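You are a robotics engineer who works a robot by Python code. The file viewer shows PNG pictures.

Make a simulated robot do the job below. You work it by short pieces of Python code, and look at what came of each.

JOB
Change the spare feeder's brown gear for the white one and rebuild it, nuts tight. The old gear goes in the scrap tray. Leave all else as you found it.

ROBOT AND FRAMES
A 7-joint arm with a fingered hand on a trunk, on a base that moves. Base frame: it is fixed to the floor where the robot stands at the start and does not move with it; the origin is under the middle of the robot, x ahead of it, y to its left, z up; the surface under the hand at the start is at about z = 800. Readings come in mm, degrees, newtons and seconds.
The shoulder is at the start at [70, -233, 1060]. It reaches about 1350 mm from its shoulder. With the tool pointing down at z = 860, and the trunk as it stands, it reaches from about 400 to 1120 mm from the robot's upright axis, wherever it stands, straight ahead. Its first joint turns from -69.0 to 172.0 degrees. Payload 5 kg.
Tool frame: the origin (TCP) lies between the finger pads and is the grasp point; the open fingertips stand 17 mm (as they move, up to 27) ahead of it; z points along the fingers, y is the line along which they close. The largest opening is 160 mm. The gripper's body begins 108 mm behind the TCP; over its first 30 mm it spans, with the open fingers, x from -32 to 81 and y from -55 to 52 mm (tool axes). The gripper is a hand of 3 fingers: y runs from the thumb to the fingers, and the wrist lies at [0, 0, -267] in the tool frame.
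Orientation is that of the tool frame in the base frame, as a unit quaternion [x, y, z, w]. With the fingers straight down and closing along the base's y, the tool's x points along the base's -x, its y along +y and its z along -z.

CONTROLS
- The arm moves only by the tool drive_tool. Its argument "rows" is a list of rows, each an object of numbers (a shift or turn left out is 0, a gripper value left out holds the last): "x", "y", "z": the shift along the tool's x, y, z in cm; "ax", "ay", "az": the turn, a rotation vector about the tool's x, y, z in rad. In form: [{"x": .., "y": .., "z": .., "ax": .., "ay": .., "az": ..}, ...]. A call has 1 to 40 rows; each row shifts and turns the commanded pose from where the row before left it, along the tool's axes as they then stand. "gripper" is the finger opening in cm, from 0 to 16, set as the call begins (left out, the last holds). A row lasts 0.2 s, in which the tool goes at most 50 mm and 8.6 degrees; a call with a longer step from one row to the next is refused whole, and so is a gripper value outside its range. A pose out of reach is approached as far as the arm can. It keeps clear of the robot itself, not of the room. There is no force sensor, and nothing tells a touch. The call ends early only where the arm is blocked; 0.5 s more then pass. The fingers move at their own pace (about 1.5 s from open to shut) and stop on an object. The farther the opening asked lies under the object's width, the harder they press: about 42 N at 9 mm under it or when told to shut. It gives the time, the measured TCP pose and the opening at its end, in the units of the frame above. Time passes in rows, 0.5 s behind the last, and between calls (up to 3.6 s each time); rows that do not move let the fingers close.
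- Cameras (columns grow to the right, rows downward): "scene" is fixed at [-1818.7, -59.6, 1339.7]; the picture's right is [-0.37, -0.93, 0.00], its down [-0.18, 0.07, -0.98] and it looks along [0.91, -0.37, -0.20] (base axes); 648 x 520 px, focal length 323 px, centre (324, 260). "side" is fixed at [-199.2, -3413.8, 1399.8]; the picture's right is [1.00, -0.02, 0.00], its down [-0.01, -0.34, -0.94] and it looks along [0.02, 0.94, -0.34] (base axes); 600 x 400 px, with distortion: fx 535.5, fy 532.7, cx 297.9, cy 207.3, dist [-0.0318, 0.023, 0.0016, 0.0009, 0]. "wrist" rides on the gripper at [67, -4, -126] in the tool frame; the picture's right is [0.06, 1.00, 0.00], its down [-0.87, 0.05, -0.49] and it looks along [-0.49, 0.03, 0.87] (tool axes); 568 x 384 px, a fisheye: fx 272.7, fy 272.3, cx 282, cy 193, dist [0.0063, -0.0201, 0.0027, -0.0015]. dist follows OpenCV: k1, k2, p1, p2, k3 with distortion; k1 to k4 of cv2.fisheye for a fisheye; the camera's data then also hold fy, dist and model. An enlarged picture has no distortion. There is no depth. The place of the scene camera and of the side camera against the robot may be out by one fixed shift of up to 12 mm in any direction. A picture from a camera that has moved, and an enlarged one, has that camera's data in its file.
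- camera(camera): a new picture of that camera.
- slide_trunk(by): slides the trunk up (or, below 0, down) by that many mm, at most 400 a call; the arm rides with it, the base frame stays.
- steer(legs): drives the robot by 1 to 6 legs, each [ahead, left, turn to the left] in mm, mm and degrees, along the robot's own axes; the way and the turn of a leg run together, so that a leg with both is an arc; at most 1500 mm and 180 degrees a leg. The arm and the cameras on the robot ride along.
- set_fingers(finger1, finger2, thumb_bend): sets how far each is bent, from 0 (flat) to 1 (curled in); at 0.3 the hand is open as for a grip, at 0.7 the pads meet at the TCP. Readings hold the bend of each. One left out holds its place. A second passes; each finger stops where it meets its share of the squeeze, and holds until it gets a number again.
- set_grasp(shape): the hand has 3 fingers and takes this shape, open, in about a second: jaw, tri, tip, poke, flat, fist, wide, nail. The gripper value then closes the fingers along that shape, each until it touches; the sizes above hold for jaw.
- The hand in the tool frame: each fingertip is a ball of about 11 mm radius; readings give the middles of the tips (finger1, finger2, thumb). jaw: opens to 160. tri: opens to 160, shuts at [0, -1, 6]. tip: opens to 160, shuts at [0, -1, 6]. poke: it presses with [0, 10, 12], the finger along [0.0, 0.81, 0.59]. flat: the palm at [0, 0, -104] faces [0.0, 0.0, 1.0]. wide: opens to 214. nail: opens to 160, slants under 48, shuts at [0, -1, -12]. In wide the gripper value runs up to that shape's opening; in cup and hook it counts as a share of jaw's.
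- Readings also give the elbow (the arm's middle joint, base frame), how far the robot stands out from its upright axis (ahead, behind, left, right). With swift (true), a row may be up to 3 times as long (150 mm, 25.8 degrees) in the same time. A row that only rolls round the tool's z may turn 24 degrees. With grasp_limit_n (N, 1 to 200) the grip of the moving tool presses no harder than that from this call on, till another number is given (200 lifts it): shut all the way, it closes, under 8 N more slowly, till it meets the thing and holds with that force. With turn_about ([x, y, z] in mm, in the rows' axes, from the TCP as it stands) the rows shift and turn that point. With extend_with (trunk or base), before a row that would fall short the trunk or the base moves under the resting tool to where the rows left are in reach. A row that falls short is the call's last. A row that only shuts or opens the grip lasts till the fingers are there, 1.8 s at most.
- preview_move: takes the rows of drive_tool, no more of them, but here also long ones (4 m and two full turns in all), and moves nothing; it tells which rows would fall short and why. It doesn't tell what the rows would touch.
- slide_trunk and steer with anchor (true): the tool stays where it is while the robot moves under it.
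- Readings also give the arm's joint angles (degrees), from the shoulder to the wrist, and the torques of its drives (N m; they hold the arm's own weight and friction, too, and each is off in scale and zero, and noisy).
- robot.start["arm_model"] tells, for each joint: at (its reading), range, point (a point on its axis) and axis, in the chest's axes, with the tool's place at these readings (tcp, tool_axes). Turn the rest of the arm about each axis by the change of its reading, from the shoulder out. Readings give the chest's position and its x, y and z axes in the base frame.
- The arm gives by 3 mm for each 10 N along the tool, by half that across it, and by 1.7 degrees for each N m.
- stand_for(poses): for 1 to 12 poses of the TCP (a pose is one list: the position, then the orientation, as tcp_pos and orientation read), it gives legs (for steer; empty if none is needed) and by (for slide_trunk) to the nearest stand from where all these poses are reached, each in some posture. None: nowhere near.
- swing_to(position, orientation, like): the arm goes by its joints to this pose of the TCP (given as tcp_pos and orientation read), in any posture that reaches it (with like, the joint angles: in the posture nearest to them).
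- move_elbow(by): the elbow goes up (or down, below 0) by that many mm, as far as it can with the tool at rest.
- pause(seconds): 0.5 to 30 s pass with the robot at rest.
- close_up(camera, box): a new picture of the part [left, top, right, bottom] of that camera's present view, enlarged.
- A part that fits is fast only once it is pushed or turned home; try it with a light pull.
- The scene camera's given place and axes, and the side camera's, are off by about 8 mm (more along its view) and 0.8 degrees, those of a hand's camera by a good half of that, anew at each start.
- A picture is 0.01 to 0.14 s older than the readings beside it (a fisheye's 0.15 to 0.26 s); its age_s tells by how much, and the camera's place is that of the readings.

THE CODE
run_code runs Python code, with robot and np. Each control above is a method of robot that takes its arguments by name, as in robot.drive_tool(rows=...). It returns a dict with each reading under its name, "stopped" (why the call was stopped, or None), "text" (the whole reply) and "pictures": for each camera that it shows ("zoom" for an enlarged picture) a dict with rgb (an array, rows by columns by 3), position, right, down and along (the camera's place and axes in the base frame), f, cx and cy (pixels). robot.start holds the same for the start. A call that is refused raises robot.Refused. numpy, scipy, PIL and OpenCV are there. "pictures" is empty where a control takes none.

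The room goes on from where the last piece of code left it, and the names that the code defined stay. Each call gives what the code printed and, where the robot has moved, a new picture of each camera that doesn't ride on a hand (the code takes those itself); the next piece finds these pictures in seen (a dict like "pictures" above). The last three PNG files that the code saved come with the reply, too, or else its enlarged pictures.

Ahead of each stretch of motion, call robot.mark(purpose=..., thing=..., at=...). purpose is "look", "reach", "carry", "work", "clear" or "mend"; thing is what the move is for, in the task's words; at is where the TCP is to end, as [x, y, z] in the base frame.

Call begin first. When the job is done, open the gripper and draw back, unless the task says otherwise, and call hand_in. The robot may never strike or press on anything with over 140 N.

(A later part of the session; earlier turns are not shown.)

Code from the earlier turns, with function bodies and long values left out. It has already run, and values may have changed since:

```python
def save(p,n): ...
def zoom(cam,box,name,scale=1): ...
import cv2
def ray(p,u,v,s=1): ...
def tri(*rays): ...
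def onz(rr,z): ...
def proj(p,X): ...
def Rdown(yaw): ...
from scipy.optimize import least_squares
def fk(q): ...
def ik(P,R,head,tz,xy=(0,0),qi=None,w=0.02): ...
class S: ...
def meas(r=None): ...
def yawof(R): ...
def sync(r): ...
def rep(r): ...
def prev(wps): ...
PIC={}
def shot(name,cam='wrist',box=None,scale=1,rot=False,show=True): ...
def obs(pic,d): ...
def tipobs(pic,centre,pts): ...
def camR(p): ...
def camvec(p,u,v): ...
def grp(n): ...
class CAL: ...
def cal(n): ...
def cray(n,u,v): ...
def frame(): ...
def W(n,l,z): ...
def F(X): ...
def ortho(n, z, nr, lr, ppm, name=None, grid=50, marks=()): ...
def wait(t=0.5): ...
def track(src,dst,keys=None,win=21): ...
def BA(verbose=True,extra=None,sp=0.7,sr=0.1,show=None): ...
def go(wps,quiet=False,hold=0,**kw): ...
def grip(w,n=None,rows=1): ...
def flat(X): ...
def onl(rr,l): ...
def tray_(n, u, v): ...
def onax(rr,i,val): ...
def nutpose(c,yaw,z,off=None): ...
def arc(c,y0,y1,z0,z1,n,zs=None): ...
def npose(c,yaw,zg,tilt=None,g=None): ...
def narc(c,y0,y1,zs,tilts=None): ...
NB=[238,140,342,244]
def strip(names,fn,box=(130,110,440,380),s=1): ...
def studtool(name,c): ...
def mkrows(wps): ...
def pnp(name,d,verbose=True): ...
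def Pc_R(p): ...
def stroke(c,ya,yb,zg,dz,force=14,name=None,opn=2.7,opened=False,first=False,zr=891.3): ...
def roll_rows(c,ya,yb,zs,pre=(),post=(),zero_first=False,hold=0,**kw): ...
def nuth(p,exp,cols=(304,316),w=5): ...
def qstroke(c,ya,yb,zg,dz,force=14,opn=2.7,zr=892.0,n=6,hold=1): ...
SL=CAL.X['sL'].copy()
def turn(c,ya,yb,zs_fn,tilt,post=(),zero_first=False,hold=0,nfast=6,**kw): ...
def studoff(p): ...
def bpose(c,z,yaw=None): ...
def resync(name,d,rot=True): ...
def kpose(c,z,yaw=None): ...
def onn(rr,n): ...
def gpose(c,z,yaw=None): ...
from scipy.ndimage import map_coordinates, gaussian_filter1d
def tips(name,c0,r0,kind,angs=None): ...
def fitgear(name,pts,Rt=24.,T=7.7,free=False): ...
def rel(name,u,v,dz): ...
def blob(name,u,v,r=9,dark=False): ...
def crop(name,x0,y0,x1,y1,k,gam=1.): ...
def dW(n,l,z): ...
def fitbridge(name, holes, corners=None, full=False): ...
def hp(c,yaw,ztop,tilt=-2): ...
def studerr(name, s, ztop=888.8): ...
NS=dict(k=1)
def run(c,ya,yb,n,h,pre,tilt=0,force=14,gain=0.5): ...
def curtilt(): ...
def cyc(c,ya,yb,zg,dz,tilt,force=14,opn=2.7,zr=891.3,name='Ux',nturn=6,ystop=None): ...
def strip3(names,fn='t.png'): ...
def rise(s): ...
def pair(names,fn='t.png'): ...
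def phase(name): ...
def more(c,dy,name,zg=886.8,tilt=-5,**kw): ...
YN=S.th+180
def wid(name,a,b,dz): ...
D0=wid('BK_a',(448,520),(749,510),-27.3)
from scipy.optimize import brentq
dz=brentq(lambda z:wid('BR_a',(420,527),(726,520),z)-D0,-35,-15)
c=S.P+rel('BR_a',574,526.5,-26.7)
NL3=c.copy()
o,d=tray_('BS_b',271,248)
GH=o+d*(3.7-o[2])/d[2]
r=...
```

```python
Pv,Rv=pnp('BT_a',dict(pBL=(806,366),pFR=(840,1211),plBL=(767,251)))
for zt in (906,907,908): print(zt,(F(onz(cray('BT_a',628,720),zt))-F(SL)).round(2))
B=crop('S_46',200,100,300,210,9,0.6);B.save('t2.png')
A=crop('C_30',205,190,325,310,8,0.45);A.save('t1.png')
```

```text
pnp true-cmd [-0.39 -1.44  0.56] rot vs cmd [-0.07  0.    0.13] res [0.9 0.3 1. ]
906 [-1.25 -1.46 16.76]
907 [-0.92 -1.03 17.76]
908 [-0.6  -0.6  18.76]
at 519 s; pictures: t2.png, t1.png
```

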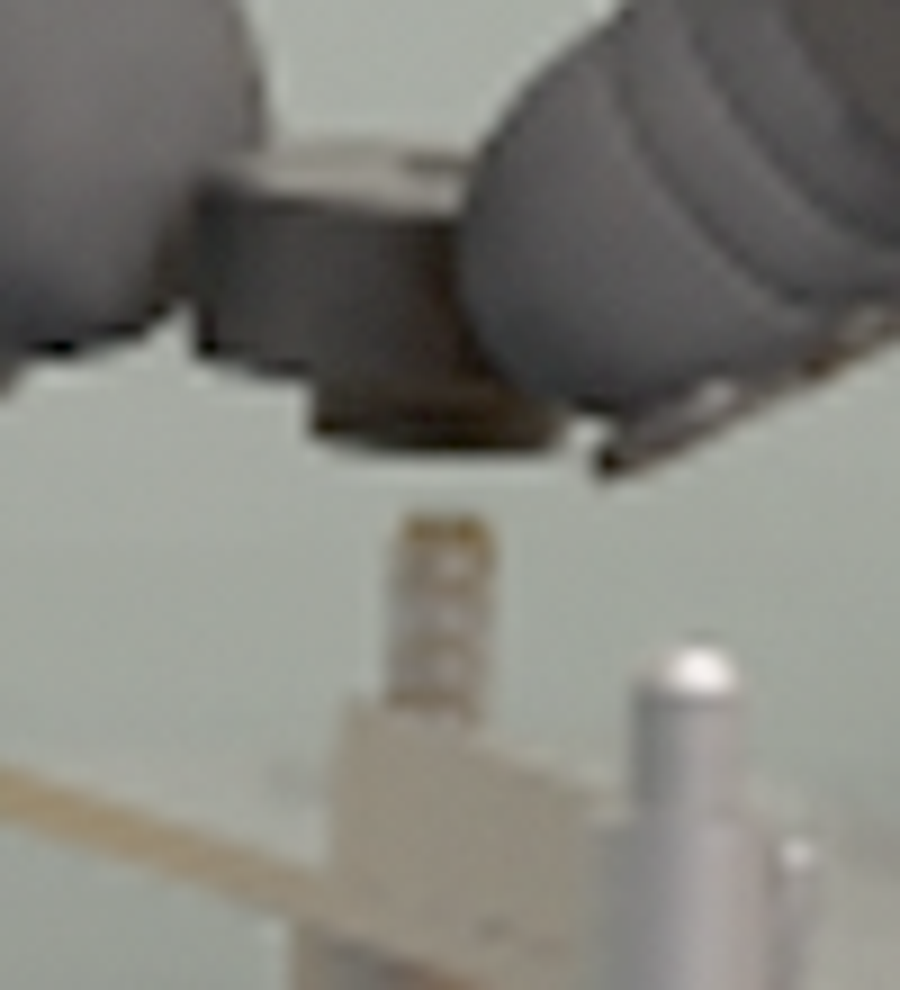

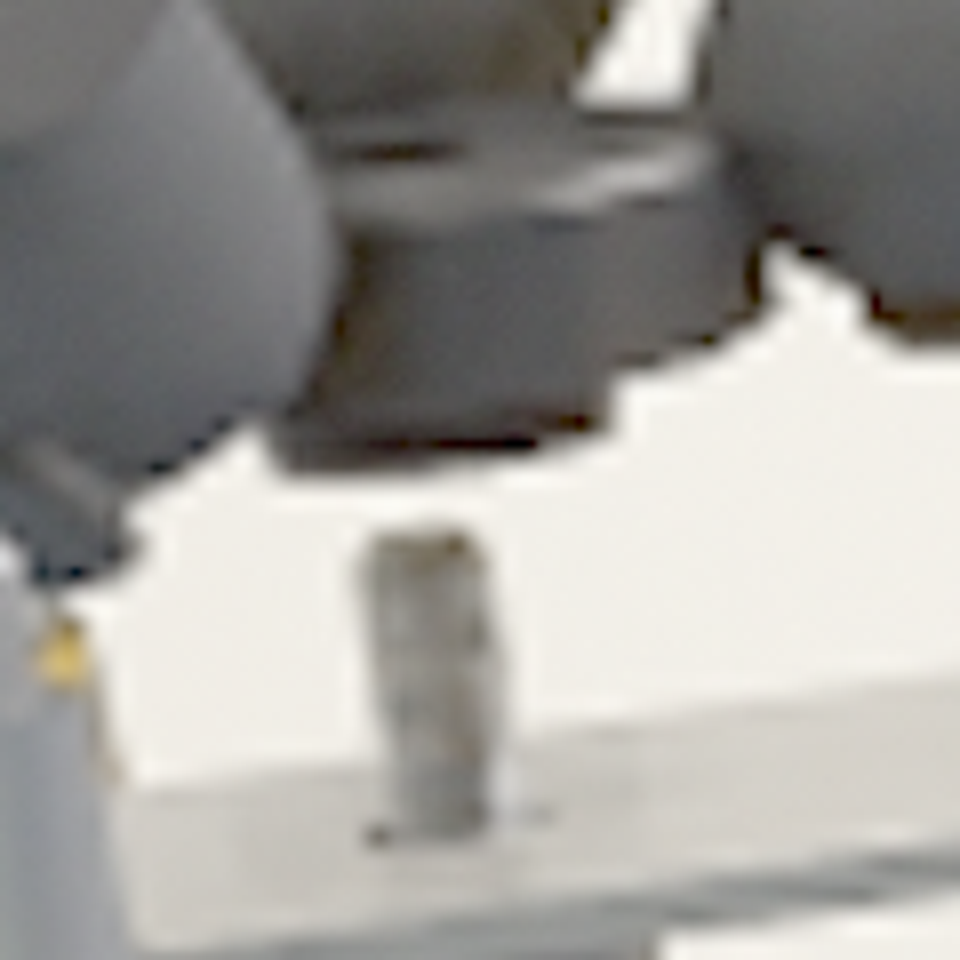

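```python
S.P=S.P+dW(-1.2,-1.0,0.5)
GB2=GH+S.R.inv().apply([0,0,-13.5])
P1,R1=npose(SL,242,890.2,-2.5,GB2)
r=go([(P1,R1,5)],hold=2)
p=shot('S_47','side',[368,93,382,103],show=False)
p=shot('C_31','scene',[102,262,128,288],show=False)
B=crop('S_47',200,100,300,210,9,0.6);B.save('t2.png')
A=crop('C_31',205,190,325,310,8,0.45);A.save('t1.png')
```

```text
t 520.3 P [374.7 401.3 906.3] err [ 0.7  0.5 -1. ] yaw -117.6 rerr [ 0.2 -0.2  0.4] w 17.9 stop None 
   q [141.0, 2.5, -124.6, 112.7, -45.1, 35.6, -94.8] tq [45.12, 8.53, 9.18, -5.47, 0.14, 0.07, 0.03]
at 520 s; pictures: scene, side, t2.png, t1.png
```

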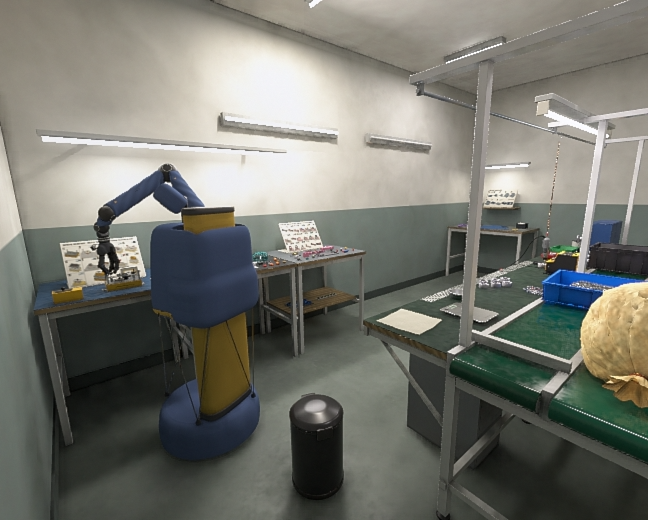

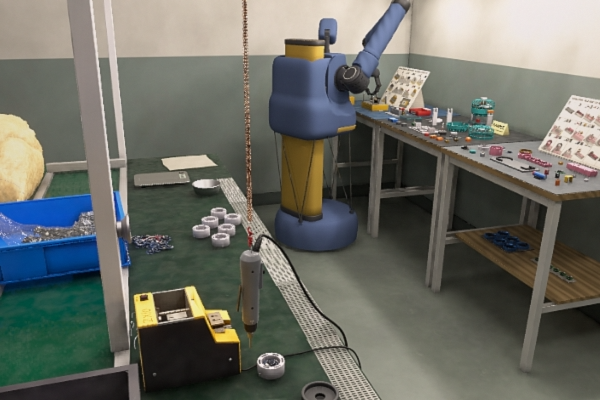

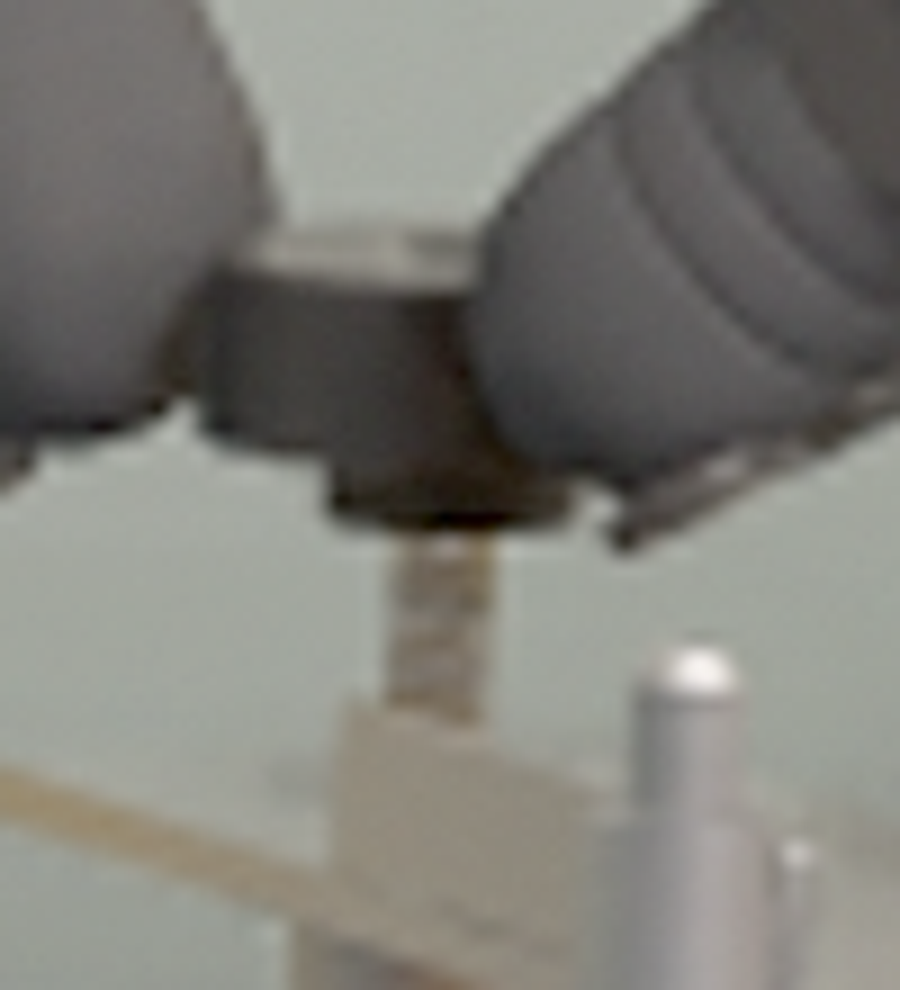

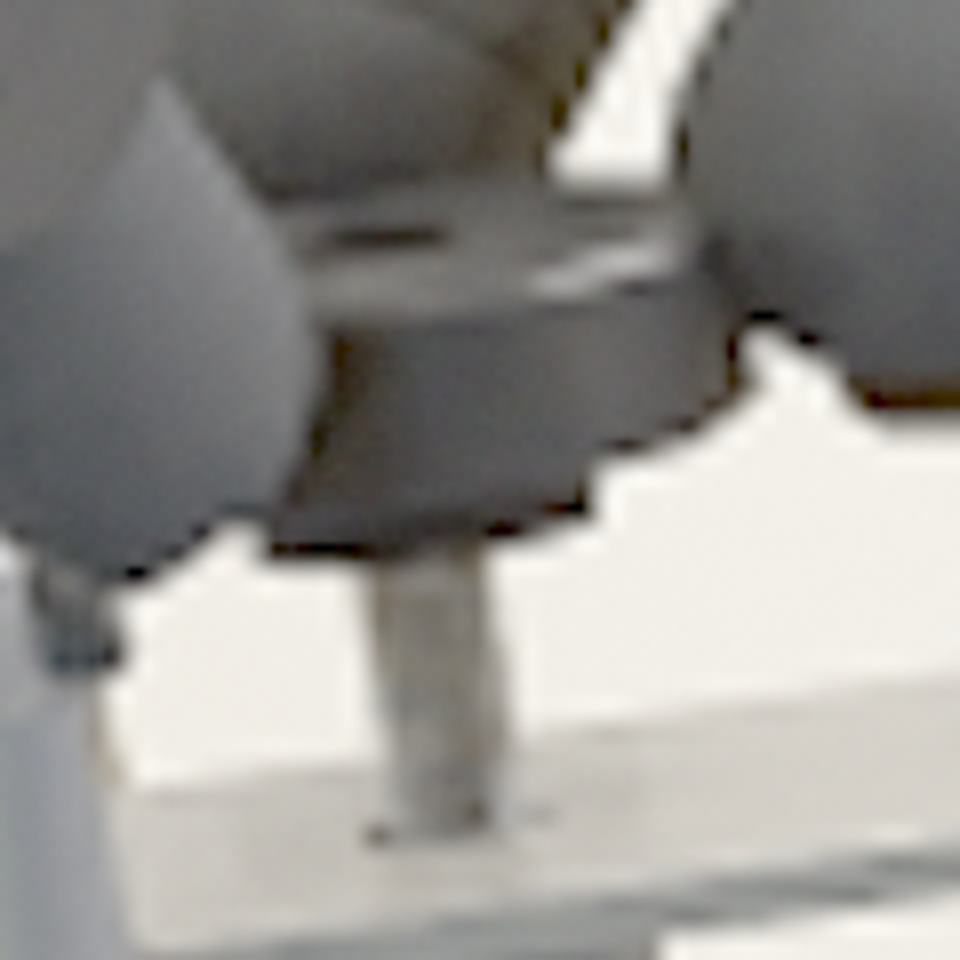

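```python
S.P=S.P+np.array([0,0,-0.4])
r=go([npose(SL,242,892.8-13.5,-2.5,GB2)+(2.6,)],hold=2)
p=shot('LN0','wrist',NB,scale=1.5);print(studoff(p))
p=shot('S_48','side',[368,93,382,103],show=False)
B=crop('S_48',200,100,300,210,9,0.6);B.save('t2.png')
```

```text
t 521.6 P [375.3 402.  895.3] err [ 1.2  1.3 -1.1] yaw -117.6 rerr [ 0.2 -0.2  0.4] w 17.8 stop None 
   q [140.2, 2.3, -124.8, 112.8, -44.9, 34.6, -94.6] tq [45.59, 10.89, 8.45, -5.48, 0.03, -0.31, -0.06]
[267.4, 232.1, 834.0, 277.4, 31.4, 45.3]
at 522 s; pictures: scene, side, LN0.png, t2.png
```

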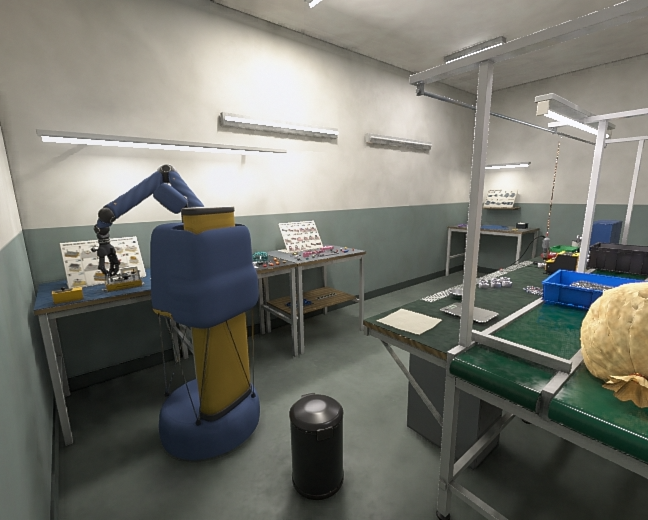

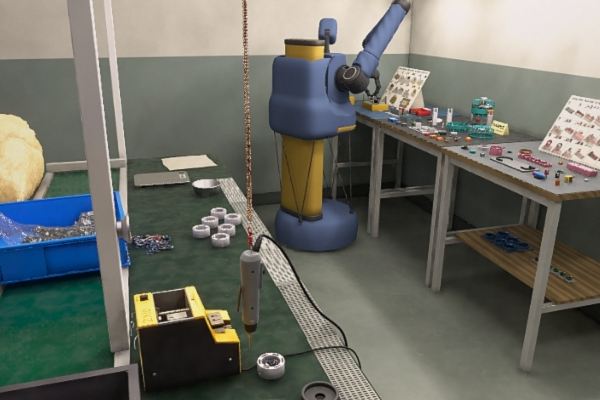

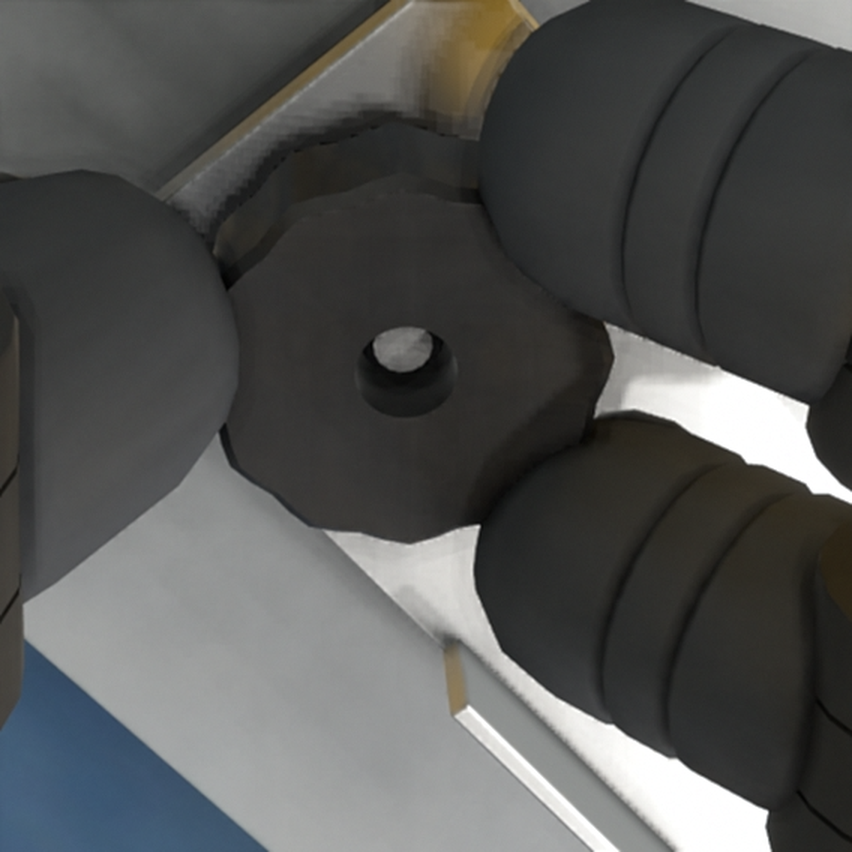

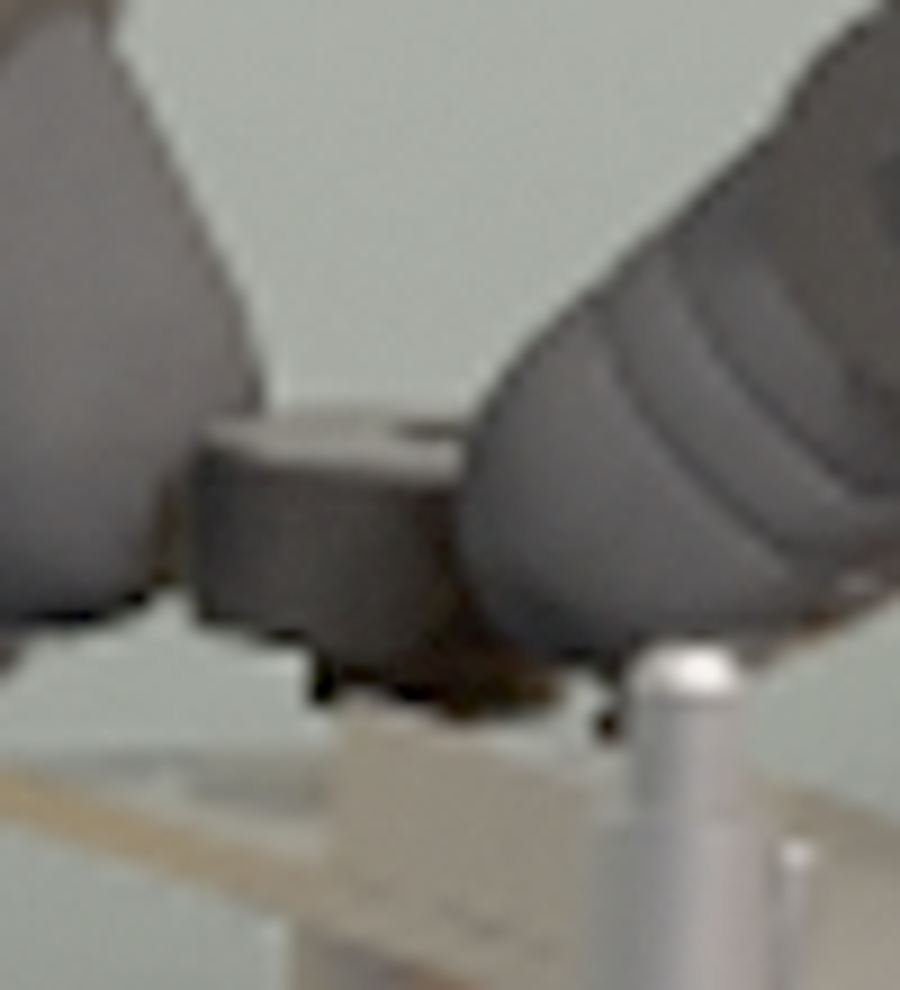

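```python
robot.mark(purpose='work',thing='left nut',at=[float(v) for v in npose(SL,151,886.8,-5)[0]])
GM=0.5*(GH+GB2)
wps=[npose(SL,242-91*(i+1)/11,892.3-0.4*(i+1)/11-6.75,-2.5,GM)+(50,8.5) for i in range(11)]
r=go(wps,hold=1)
p=shot('LN1','wrist',NB,scale=1.5);print(studoff(p),r['fingertips'])
p=shot('BU_a','wrist',[160,20,410,320],scale=2.2)
```

```text
t 524.2 P [377.2 402.1 895. ] err [-0.   0.9 -0.5] yaw 151.3 rerr [ 0.  -0.1  0.3] w 17.9 stop None 
   q [131.3, 7.5, -115.4, 110.4, -58.2, 34.1, -9.2] tq [47.97, 6.9, 12.91, -5.13, 1.62, -0.4, -0.02]
[272.1, 235.6, 698.0, 277.5, 29.5, 41.8] [[14.5, 16.5, 4.9], [-14.1, 17.7, 5.1], [-0.2, -21.5, 4.5]]
at 524 s; pictures: scene, side, LN1.png, BU_a.png
```

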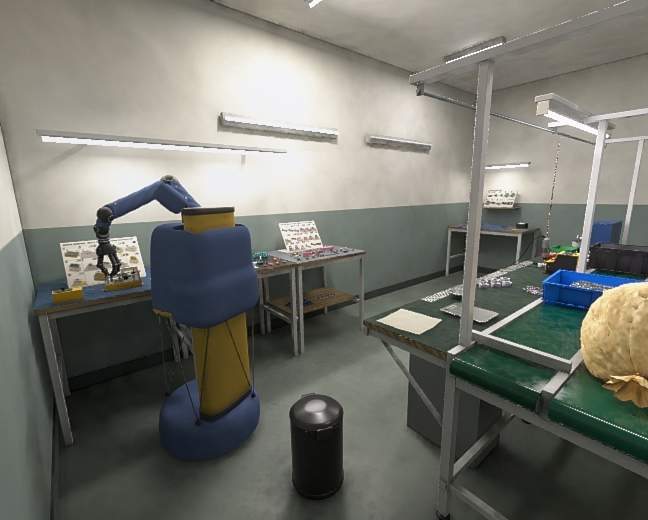

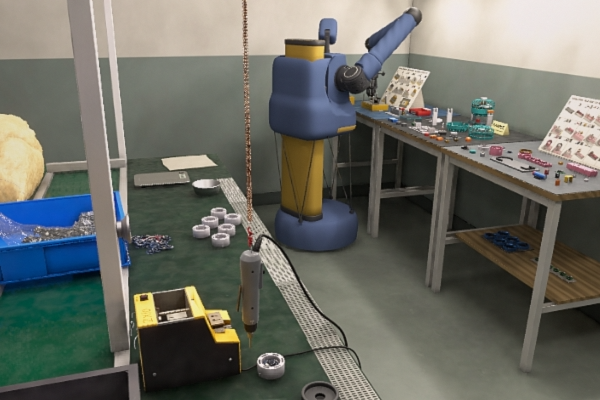

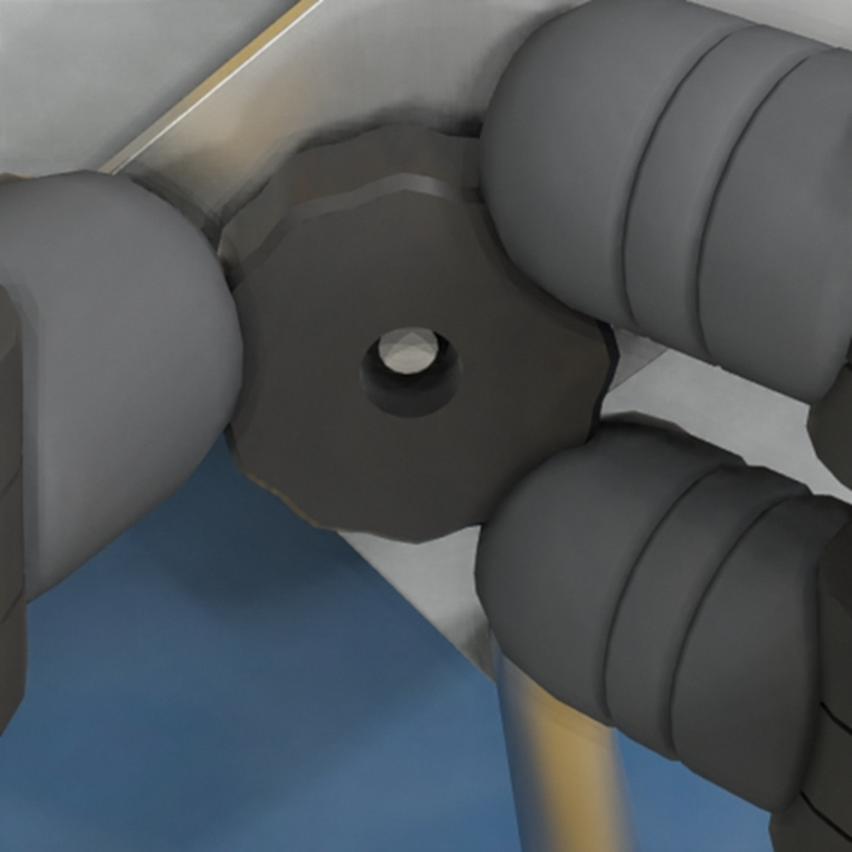

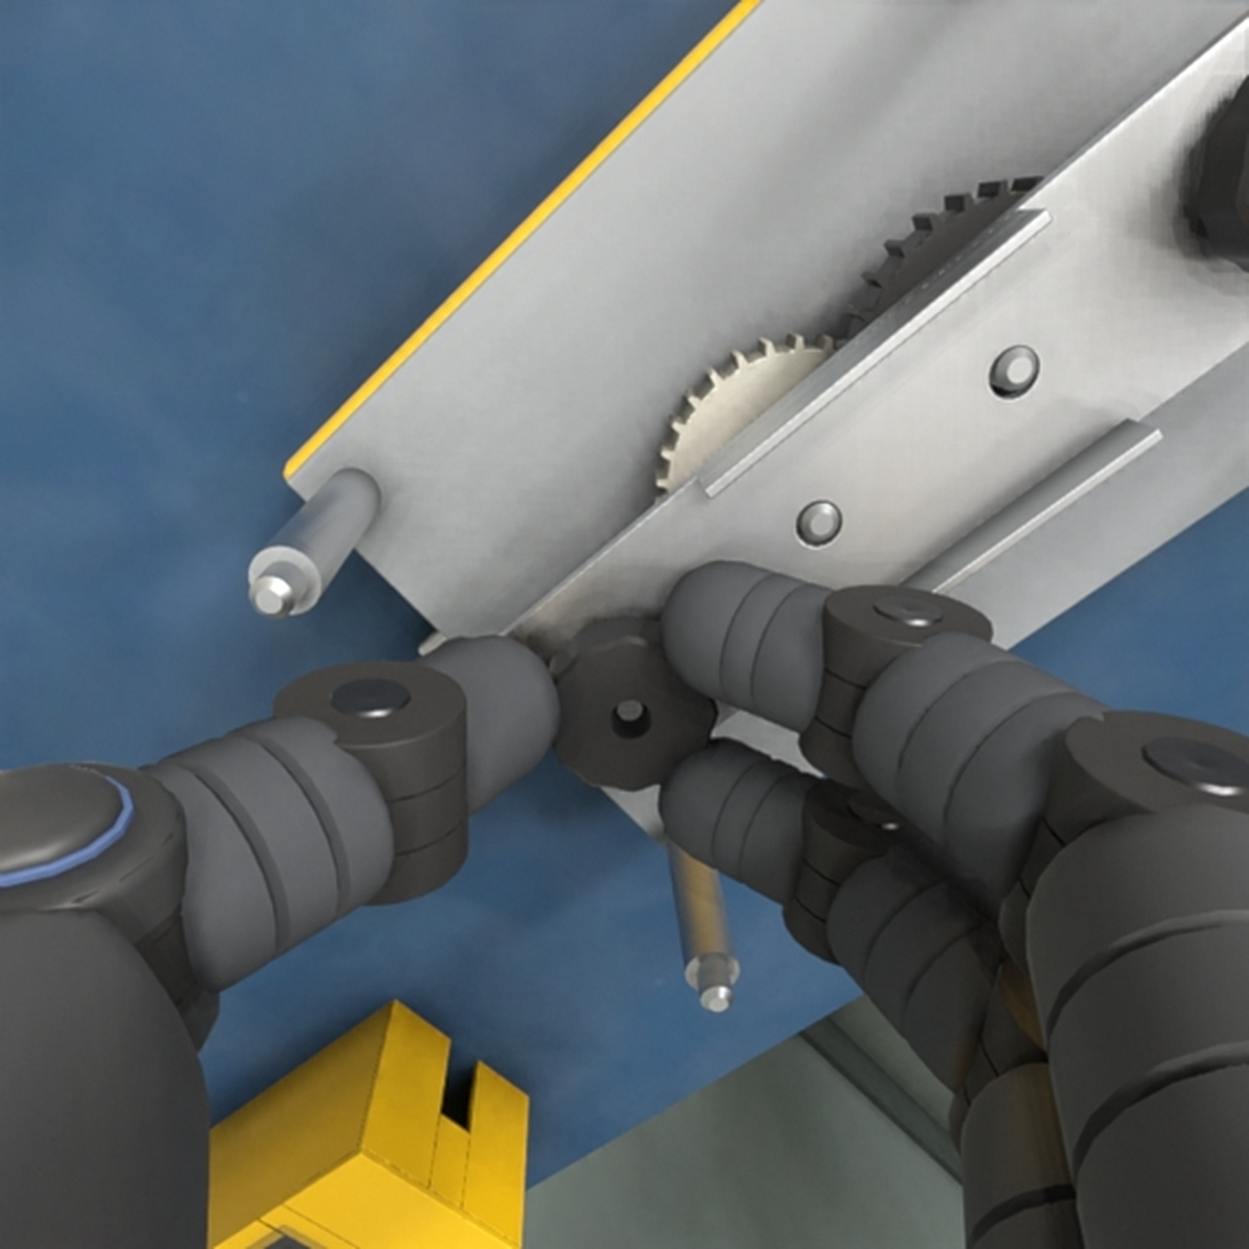

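```python
Pq,Rq=pnp('BU_a',dict(pBL=(268,601),pFL=(716,999),aL=(821,523),aR=(1017,371),sL=(629,712),plBL=(288,482)))
def studoff(p):
    g=cv2.cvtColor(np.asarray(p['rgb']).astype('uint8'),cv2.COLOR_RGB2GRAY).astype(float)
    sub=g[200:285,240:325];md=np.median(sub);hi=np.percentile(sub,97)
    th=0.5*(hi+md) if hi>200 else md+0.3*(hi-md)
    m=(sub>th).astype('uint8');n,lab,st,ce=cv2.connectedComponentsWithStats(cv2.morphologyEx(m,cv2.MORPH_OPEN,np.ones((7,7),'uint8')))
    if n<2: return None
    k=1+np.argmax(st[1:,4]);m=lab==k
    if m.sum()<100: return None
    yy,xx=np.nonzero(m);cy,cx=yy.mean()+200,xx.mean()+240
    col=g[:,int(cx)-4:int(cx)+5].mean(1);yb=yy.max()+200
    d=np.diff(col[yb+4:yb+45]);k=np.argmax(d);w=d[max(k-2,0):k+3];lo=yb+4+(np.arange(max(k-2,0),max(k-2,0)+len(w))*w).sum()/w.sum()
    return [float(round(v,1)) for v in (cx,cy,m.sum(),lo,lo-yb,lo-cy)]
for k in ['Z0','Z1','L1a','L1','L2a','L2','L5a','L5','L8a','L8','L11a','L11','L14a','L14','L15a','LN0','LN1','RN16','RNd']: print(k,studoff(PIC[k]))
```

```text
pnp true-cmd [ 0.28 -0.08  0.62] rot vs cmd [ 0.43 -0.03  1.11] res [1.8 2.4 2.4 1.6 1.7 0.7]
Z0 [266.0, 242.4, 1207.0, 272.2, 11.2, 29.7]
Z1 [276.4, 242.9, 1112.0, 272.9, 12.9, 30.1]
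L1a [275.2, 242.9, 1142.0, 273.4, 13.4, 30.5]
L1 [274.7, 243.2, 1101.0, 274.6, 14.6, 31.4]
L2a [280.2, 245.1, 1122.0, 276.4, 14.4, 31.3]
L2 [275.9, 246.0, 1096.0, 278.5, 15.5, 32.5]
L5a [278.1, 247.0, 1101.0, 281.5, 17.5, 34.5]
L5 [274.4, 241.8, 1118.0, 277.4, 18.4, 35.7]
L8a [272.7, 234.7, 1053.0, 272.4, 21.4, 37.7]
L8 [278.5, 238.6, 1065.0, 278.0, 23.0, 39.4]
L11a [279.3, 233.1, 1044.0, 274.3, 25.3, 41.3]
L11 [277.0, 239.0, 1091.0, 282.0, 26.0, 43.1]
L14a [279.1, 239.6, 973.0, 283.2, 28.2, 43.6]
L14 [277.0, 235.3, 972.0, 280.5, 29.5, 45.2]
L15a [276.4, 238.9, 800.0, 281.2, 29.2, 42.3]
LN0 [268.0, 231.8, 894.0, 277.4, 31.4, 45.6]
LN1 [271.9, 232.9, 934.0, 277.5, 29.5, 44.6]
RN16 [286.7, 253.9, 1124.0, 283.2, 12.2, 29.3]
RNd [286.8, 234.8, 1109.0, 263.2, 11.2, 28.3]
at 524 s; pictures: none, as the robot has not moved
```

```python
S.P=S.P+np.array([0.28,-0.08,0.4])
NS['k']=1;h=3.75
def run(c,ya,yb,n,h,pre,tilt=0,force=14,gain=0.4):
    for i in range(n):
        NS['k']+=1;nm='%s%d'%(pre,NS['k'])
        zg=max(888.3,889.2+h-3.4) if tilt==0 else 886.9+max(h-0.2,0)
        r,s=cyc(c,ya,yb,zg,-min(0.25,h) if zg>888.4 or tilt else 0,tilt,force=force,name=nm,zr=max(891.3,zg+1.5))
        if s is None or r['stopped']: return h,False
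        sa=studoff(PIC[nm+'a']);ea=studerr(nm+'a',sa);eb=studerr(nm,s)
        h2=rise(s);print('   rise before %.2f after %.2f'%(rise(sa),h2),'ea',ea.round(1)[:2],'eb',eb.round(1)[:2],'q',r['joint angles'][4:],r['fingertips'],'phase',phase(nm+'a')[0],phase(nm)[0])
        if np.linalg.norm(ea)<4 and np.linalg.norm(eb)<4: S.P=S.P-gain*(ea+eb)/2
        ok=(h-h2>-0.05) and 13<r['width']<22 and abs(r['joint angles'][6])<170.5
        h=0.5*(h2+h-0.25)
        if not ok: return h,False
    return h,True
h,ok=run(SL,242,151,4,h,'LN');print(h,ok)
strip3(['LN%d%s'%(k,a) for k in range(NS['k']-2,NS['k']+1) for a in ('a','')])
```

```text
529.5 w 16.4 [ 0.4  2.5 -1. ] [-0.4  1.3 -1.1] yaw 151.3 [1.91, 0.25, 0.11] [276.1, 244.7] [283.4, 242.4, 973.0, 287.0, 29.0, 44.6] None
   rise before 3.96 after 3.64 ea [-0.7 -0.9] eb [-0.8 -0.1] q [-57.4, 31.2, -7.8] [[14.8, 17.9, 5.8], [-15.2, 18.8, 6.3], [-0.5, -20.7, 4.9]] phase 8.7 8.7
534.5 w 17.6 [ 0.1  1.4 -2. ] [-0.6  1.9 -1.7] yaw 151.2 [1.77, -0.1, 0.13] [284.0, 239.0] [283.4, 239.8, 1030.0, 283.9, 27.9, 44.1] None
   rise before 3.70 after 3.40 ea [ 0.3 -0.5] eb [-0.5 -0.2] q [-57.1, 31.0, -7.5] [[14.8, 19.5, 6.1], [-14.8, 19.4, 6.2], [0.0, -19.1, 3.7]] phase 8.0 6.3
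539.8 w 18.6 [ 0.4  2.7 -1.9] [-0.   1.8 -1.3] yaw 151.3 [1.47, -0.2, 0.06] [276.6, 240.0] [284.0, 239.8, 1058.0, 282.8, 26.8, 43.0] None
   rise before 3.53 after 3.17 ea [-0.4 -0.2] eb [-0.4 -0.3] q [-57.6, 30.7, -7.9] [[15.8, 18.9, 6.4], [-15.0, 19.6, 6.1], [0.5, -19.9, 4.0]] phase 6.9 5.1
544.7 w 19.7 [ 0.6  0.4 -1.1] [-0.4  1.9 -2.5] yaw 151.4 [1.65, 0.1, 0.09] [277.6, 240.4] [279.8, 239.7, 1080.0, 282.1, 26.1, 42.4] None
   rise before 3.23 after 3.02 ea [-0.3 -0.2] eb [-0.1  0. ] q [-57.4, 30.9, -7.6] [[15.9, 19.4, 6.0], [-15.2, 19.7, 5.4], [-0.2, -20.3, 4.0]] phase 7.2 10.0
2.9561170212765955 True
at 545 s; pictures: scene, side, t.png
```

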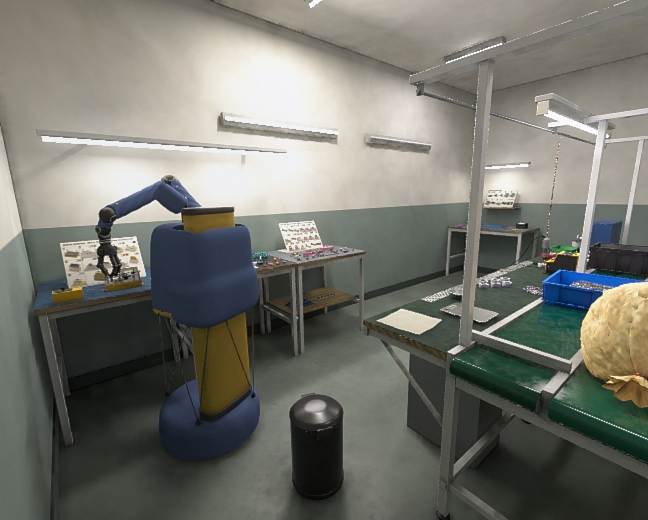

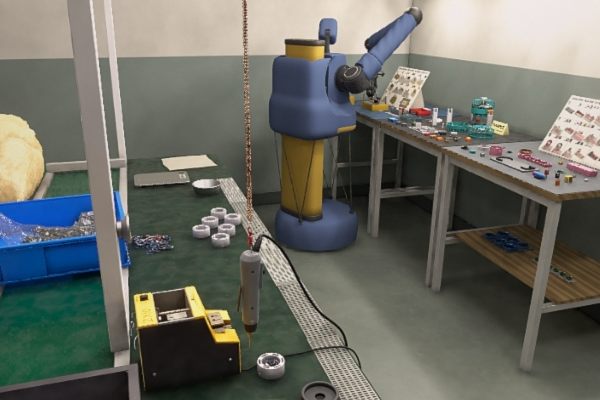

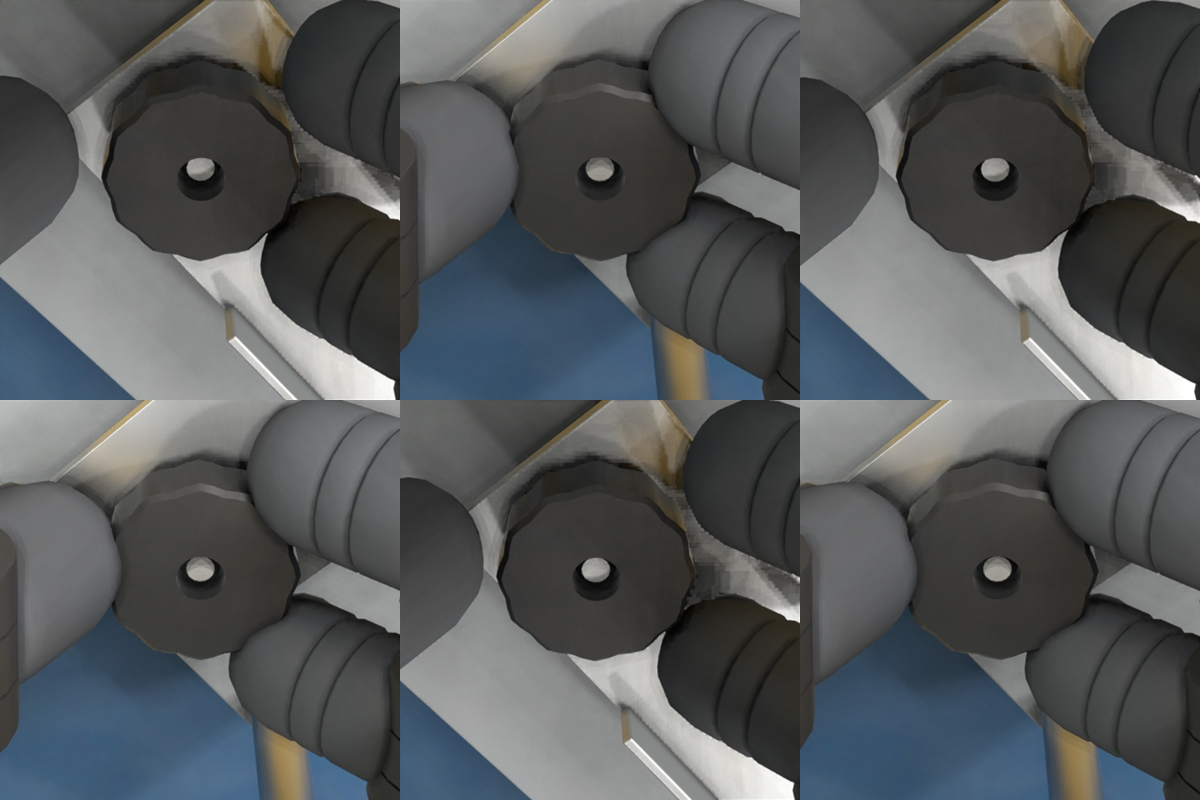

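```python
S.P=S.P+np.array([0,0,-0.3])
h,ok=run(SL,242,151,5,h,'LN');print(h,ok)
strip3(['LN%d'%k for k in range(NS['k']-2,NS['k']+1)])
```

```text
549.4 w 18.9 [-0.   0.6 -0.8] [-0.3  1.5 -0.8] yaw 151.4 [0.7, 0.62, 0.0] [287.8, 234.6] [281.4, 234.4, 1087.0, 275.1, 24.1, 40.8] None
   rise before 2.96 after 2.60 ea [0.9 0.1] eb [ 0.4 -0.4] q [-57.3, 31.0, -7.6] [[15.2, 19.7, 6.2], [-14.9, 18.5, 5.9], [0.1, -20.2, 4.2]] phase 8.1 11.6
554.3 w 18.6 [ 0.9  1.1 -0.1] [ 0.1  1.2 -1. ] yaw 151.4 [1.54, -0.05, 0.07] [276.4, 246.2] [281.3, 244.3, 1099.0, 284.0, 23.0, 39.7] None
   rise before 2.68 after 2.33 ea [-0.6 -0.5] eb [-0.4 -0. ] q [-57.8, 30.7, -8.0] [[14.3, 19.0, 6.0], [-15.9, 19.3, 6.1], [0.3, -19.8, 4.2]] phase 8.8 11.4
559.4 w 18.4 [-1.5  0.3  0.4] [-0.7  2.3 -1.4] yaw 151.4 [-0.54, 0.36, -0.07] [281.5, 237.9] [285.2, 236.7, 1111.0, 275.3, 21.3, 38.6] None
   rise before 2.36 after 2.03 ea [0.3 0.2] eb [ 0.2 -0.7] q [-57.6, 30.7, -7.9] [[15.1, 19.6, 6.2], [-14.7, 18.8, 5.4], [-0.1, -19.0, 3.8]] phase 9.1 15.2
564.7 w 17.5 [-1.3  0.6 -1.4] [-0.2  0.9 -2.3] yaw 151.4 [-0.28, 0.74, -0.13] [281.9, 235.8] [281.5, 243.2, 1125.0, 280.5, 20.5, 37.3] None
   rise before 2.02 after 1.81 ea [0.4 0.4] eb [-0.4 -0.1] q [-57.4, 30.5, -7.6] [[14.0, 19.4, 6.4], [-15.1, 19.5, 6.9], [0.5, -20.8, 5.7]] phase 9.9 23.0
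570.0 w 17.4 [-0.6  1.2 -0.6] [ 0.4  1.9 -1.4] yaw 151.8 [0.39, 0.83, 0.14] [282.5, 236.4] [283.5, 239.5, 1135.0, 275.8, 18.8, 36.3] None
   rise before 1.85 after 1.52 ea [0.4 0.3] eb [-0.1 -0.4] q [-57.7, 30.6, -8.1] [[14.9, 18.5, 6.0], [-14.6, 19.1, 6.2], [-0.4, -19.9, 4.9]] phase 8.8 12.7
1.543675199468085 True
at 570 s; pictures: scene, side, t.png
```

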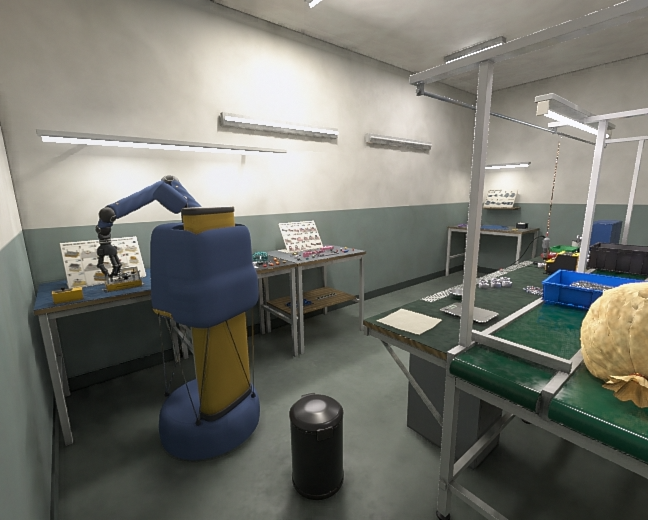

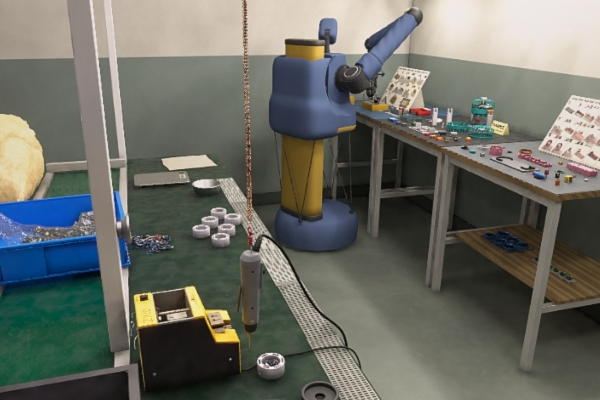

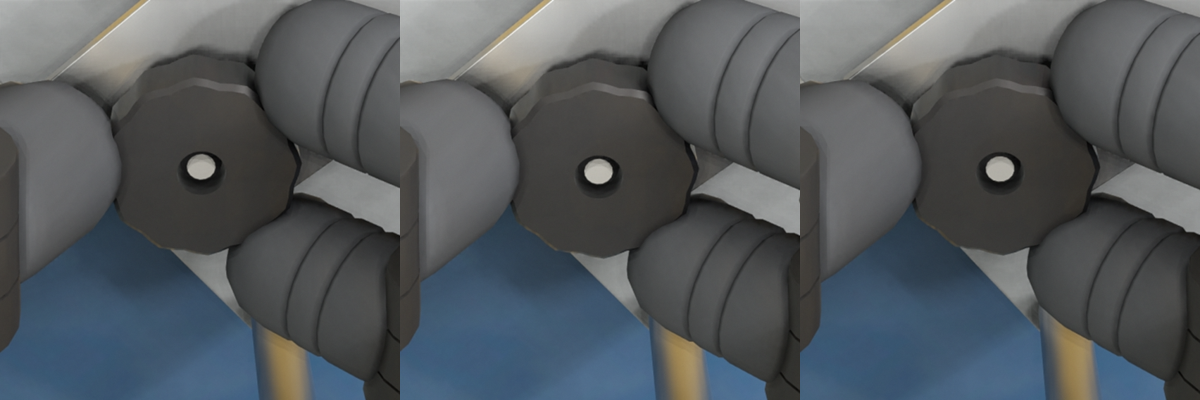

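```python
h,ok=run(SL,241,152,5,h,'LN',tilt=-5,gain=0.3);print(h,ok)
strip3(['LN%d'%k for k in range(NS['k']-2,NS['k']+1)])
```

```text
575.9 w 18.1 [-0.3  1.5 -0.6] [ 0.9  1.2 -0.4] yaw 152.4 [0.87, 0.85, 0.16] [294.1, 236.1] [283.6, 243.4, 1124.0, 278.5, 18.5, 35.1] None
   rise before 1.52 after 1.36 ea [ 1.5 -0.2] eb [-0.3 -0.2] q [-60.1, 35.6, -11.7] [[15.6, 19.6, 6.2], [-14.6, 18.7, 6.8], [0.0, -19.7, 5.1]] phase 8.7 9.1
581.4 w 18.3 [ 0.6  1.5 -1.3] [ 0.5  1.  -0.7] yaw 152.7 [0.21, 0.81, 0.05] [284.2, 240.2] [281.1, 244.3, 1117.0, 278.0, 17.0, 33.7] None
   rise before 1.28 after 1.05 ea [ 0.4 -0. ] eb [-0.1 -0. ] q [-60.7, 35.5, -12.2] [[15.8, 18.8, 6.0], [-15.3, 19.2, 6.0], [0.1, -20.3, 5.3]] phase 9.2 11.0
588.0 w 19.1 [-2.3  2.3  0.7] [ 0.1  1.5 -1.5] yaw 152.7 [1.43, 0.82, 0.1] [282.5, 239.0] [280.2, 233.0, 1140.0, 265.7, 15.7, 32.8] None
   rise before 0.96 after 0.82 ea [0.4 0.3] eb [ 1.2 -0.5] q [-61.7, 35.4, -12.3] [[15.4, 19.9, 5.3], [-14.9, 17.8, 6.4], [-1.5, -20.7, 4.8]] phase 11.3 11.9
593.9 w 18.2 [-0.9  1.7 -0.8] [-0.1  2.1 -0.8] yaw 152.8 [0.51, 0.84, 0.05] [305.8, 240.9] [278.8, 239.9, 1158.0, 272.0, 15.0, 32.1] None
   rise before 0.80 after 0.67 ea [ 2.4 -0.8] eb [ 0.7 -0.1] q [-62.3, 35.0, -12.6] [[14.7, 18.2, 6.2], [-14.8, 17.4, 6.2], [0.8, -20.1, 4.3]] phase 12.4 13.1
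600.0 w 17.9 [-0.1  0.2 -1.2] [-0.2  1.3 -0.7] yaw 152.4 [0.41, 0.57, -0.14] [287.9, 239.5] [279.5, 239.3, 1175.0, 269.9, 12.9, 30.6] None
   rise before 0.56 after 0.29 ea [0.9 0.3] eb [ 0.8 -0.2] q [-63.2, 35.1, -12.9] [[15.1, 19.4, 5.8], [-15.0, 18.2, 6.1], [0.0, -20.0, 4.7]] phase 13.3 17.7
0.32799383934508 True
at 600 s; pictures: scene, side, t.png
```

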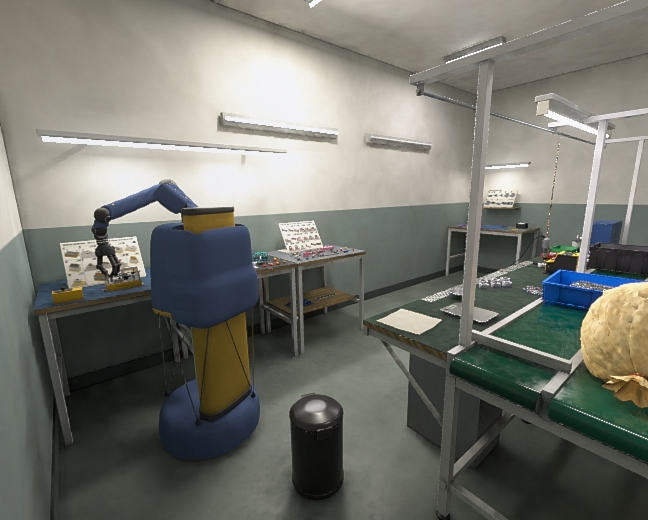

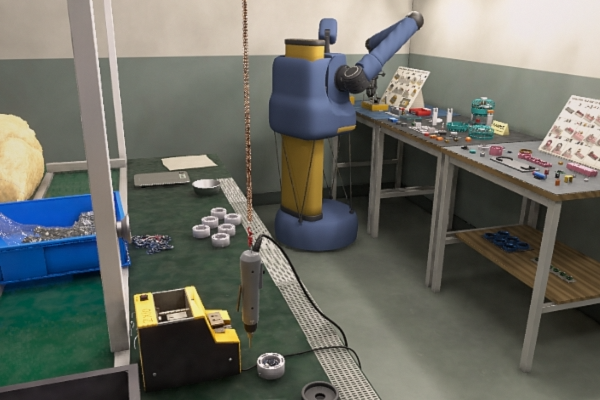

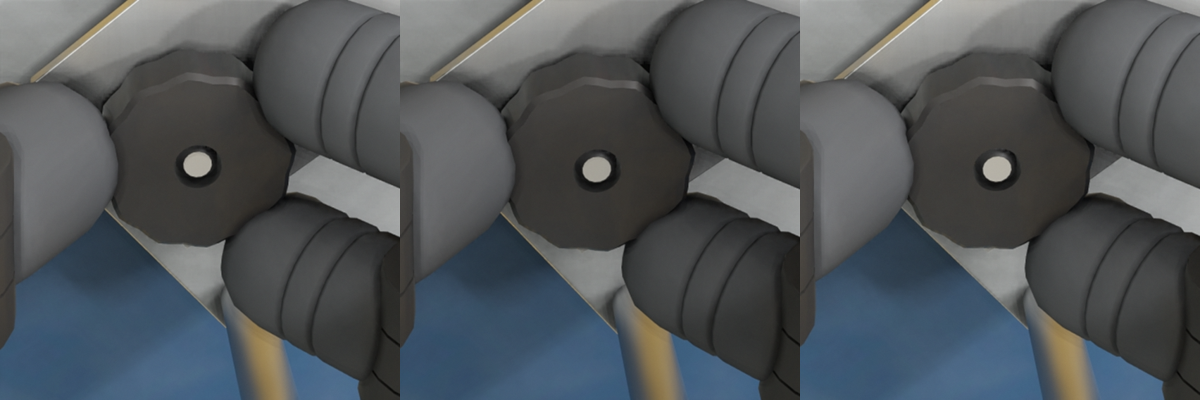

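```python
def phase(name):
    p=PIC[name];s=studoff(p);im=np.asarray(p['rgb']).astype(float)
    P,R=p['cmd'];zt=889.0-P[2];c=rel(name,s[0],s[1],zt);out=[]
    for a in np.radians(np.arange(78,135,1.)):
        rr=np.arange(102,130,0.25);d=0
        for ch in range(3):
            v=map_coordinates(im[...,ch],[s[1]+rr*np.sin(a),s[0]+rr*np.cos(a)],order=1);d=d+np.diff(gaussian_filter1d(v,3))**2
        k=np.argmax(d);u=s[0]+rr[k]*np.cos(a);w=s[1]+rr[k]*np.sin(a)
        X=rel(name,u,w,zt)-c;out.append((np.degrees(np.arctan2(X[1],X[0])),np.hypot(X[0],X[1])))
    out=np.array(out);th=np.radians(out[:,0]);A=np.c_[np.ones(len(th)),np.cos(th),np.sin(th),np.cos(12*th),np.sin(12*th)]
    x=least_squares(lambda x:A@x-out[:,1],[13,0,0,0,0],loss='soft_l1',f_scale=0.05).x
    return float(round(np.degrees(np.arctan2(x[4],x[3]))/12%30,1)),float(round(np.hypot(x[3],x[4]),2))
print([phase(k) for k in ('LN13','LN14a','LN14','LN15a','LN15')])
names=[]
for f_ in (26,30):
    k=NS['k'];S.P=S.P-0.3*(studerr('LN%d'%k,studoff(PIC['LN%d'%k]))+studerr('LN%da'%k,studoff(PIC['LN%da'%k])))/2 if f_==30 else S.P
    NS['k']+=1;nm='LN%d'%NS['k']
    r,s=cyc(SL,241,152,886.9,-0.1,-5,force=f_,name=nm,zr=891.3);print(r['fingertips'],phase(nm+'a'),phase(nm));names+=[nm+'a',nm]
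    d=(phase(nm)[0]-phase(nm+'a')[0]-1+15)%30-15
    if r['stopped'] or s is None or s[5]<28.6 or r['width']<14: break
pair(names)
```

```text
[(12.0, 0.27), (12.5, 0.29), (13.1, 0.27), (13.3, 0.28), (15.8, 0.25)]
606.1 w 17.5 [ 0.8  0.4 -0.7] [-0.1  2.1 -1.2] yaw 152.6 [0.44, 0.66, 0.06] [289.5, 241.6] [283.7, 245.2, 1222.0, 275.5, 11.5, 30.2] None
[[14.1, 18.3, 6.8], [-14.6, 17.2, 5.6], [0.5, -19.8, 3.8]] (15.8, 0.27) (18.9, 0.27)
612.1 w 18.7 [-0.2 -0.2 -0.1] [ 0.2  2.1 -1.4] yaw 153.2 [0.26, 0.96, 0.61] [286.3, 242.6] [284.0, 240.1, 1189.0, 268.8, 10.8, 28.7] None
[[14.3, 16.3, 5.9], [-15.4, 17.7, 5.2], [-0.1, -19.9, 3.6]] (18.2, 0.27) (27.6, 0.29)
at 612 s; pictures: scene, side, t.png
```

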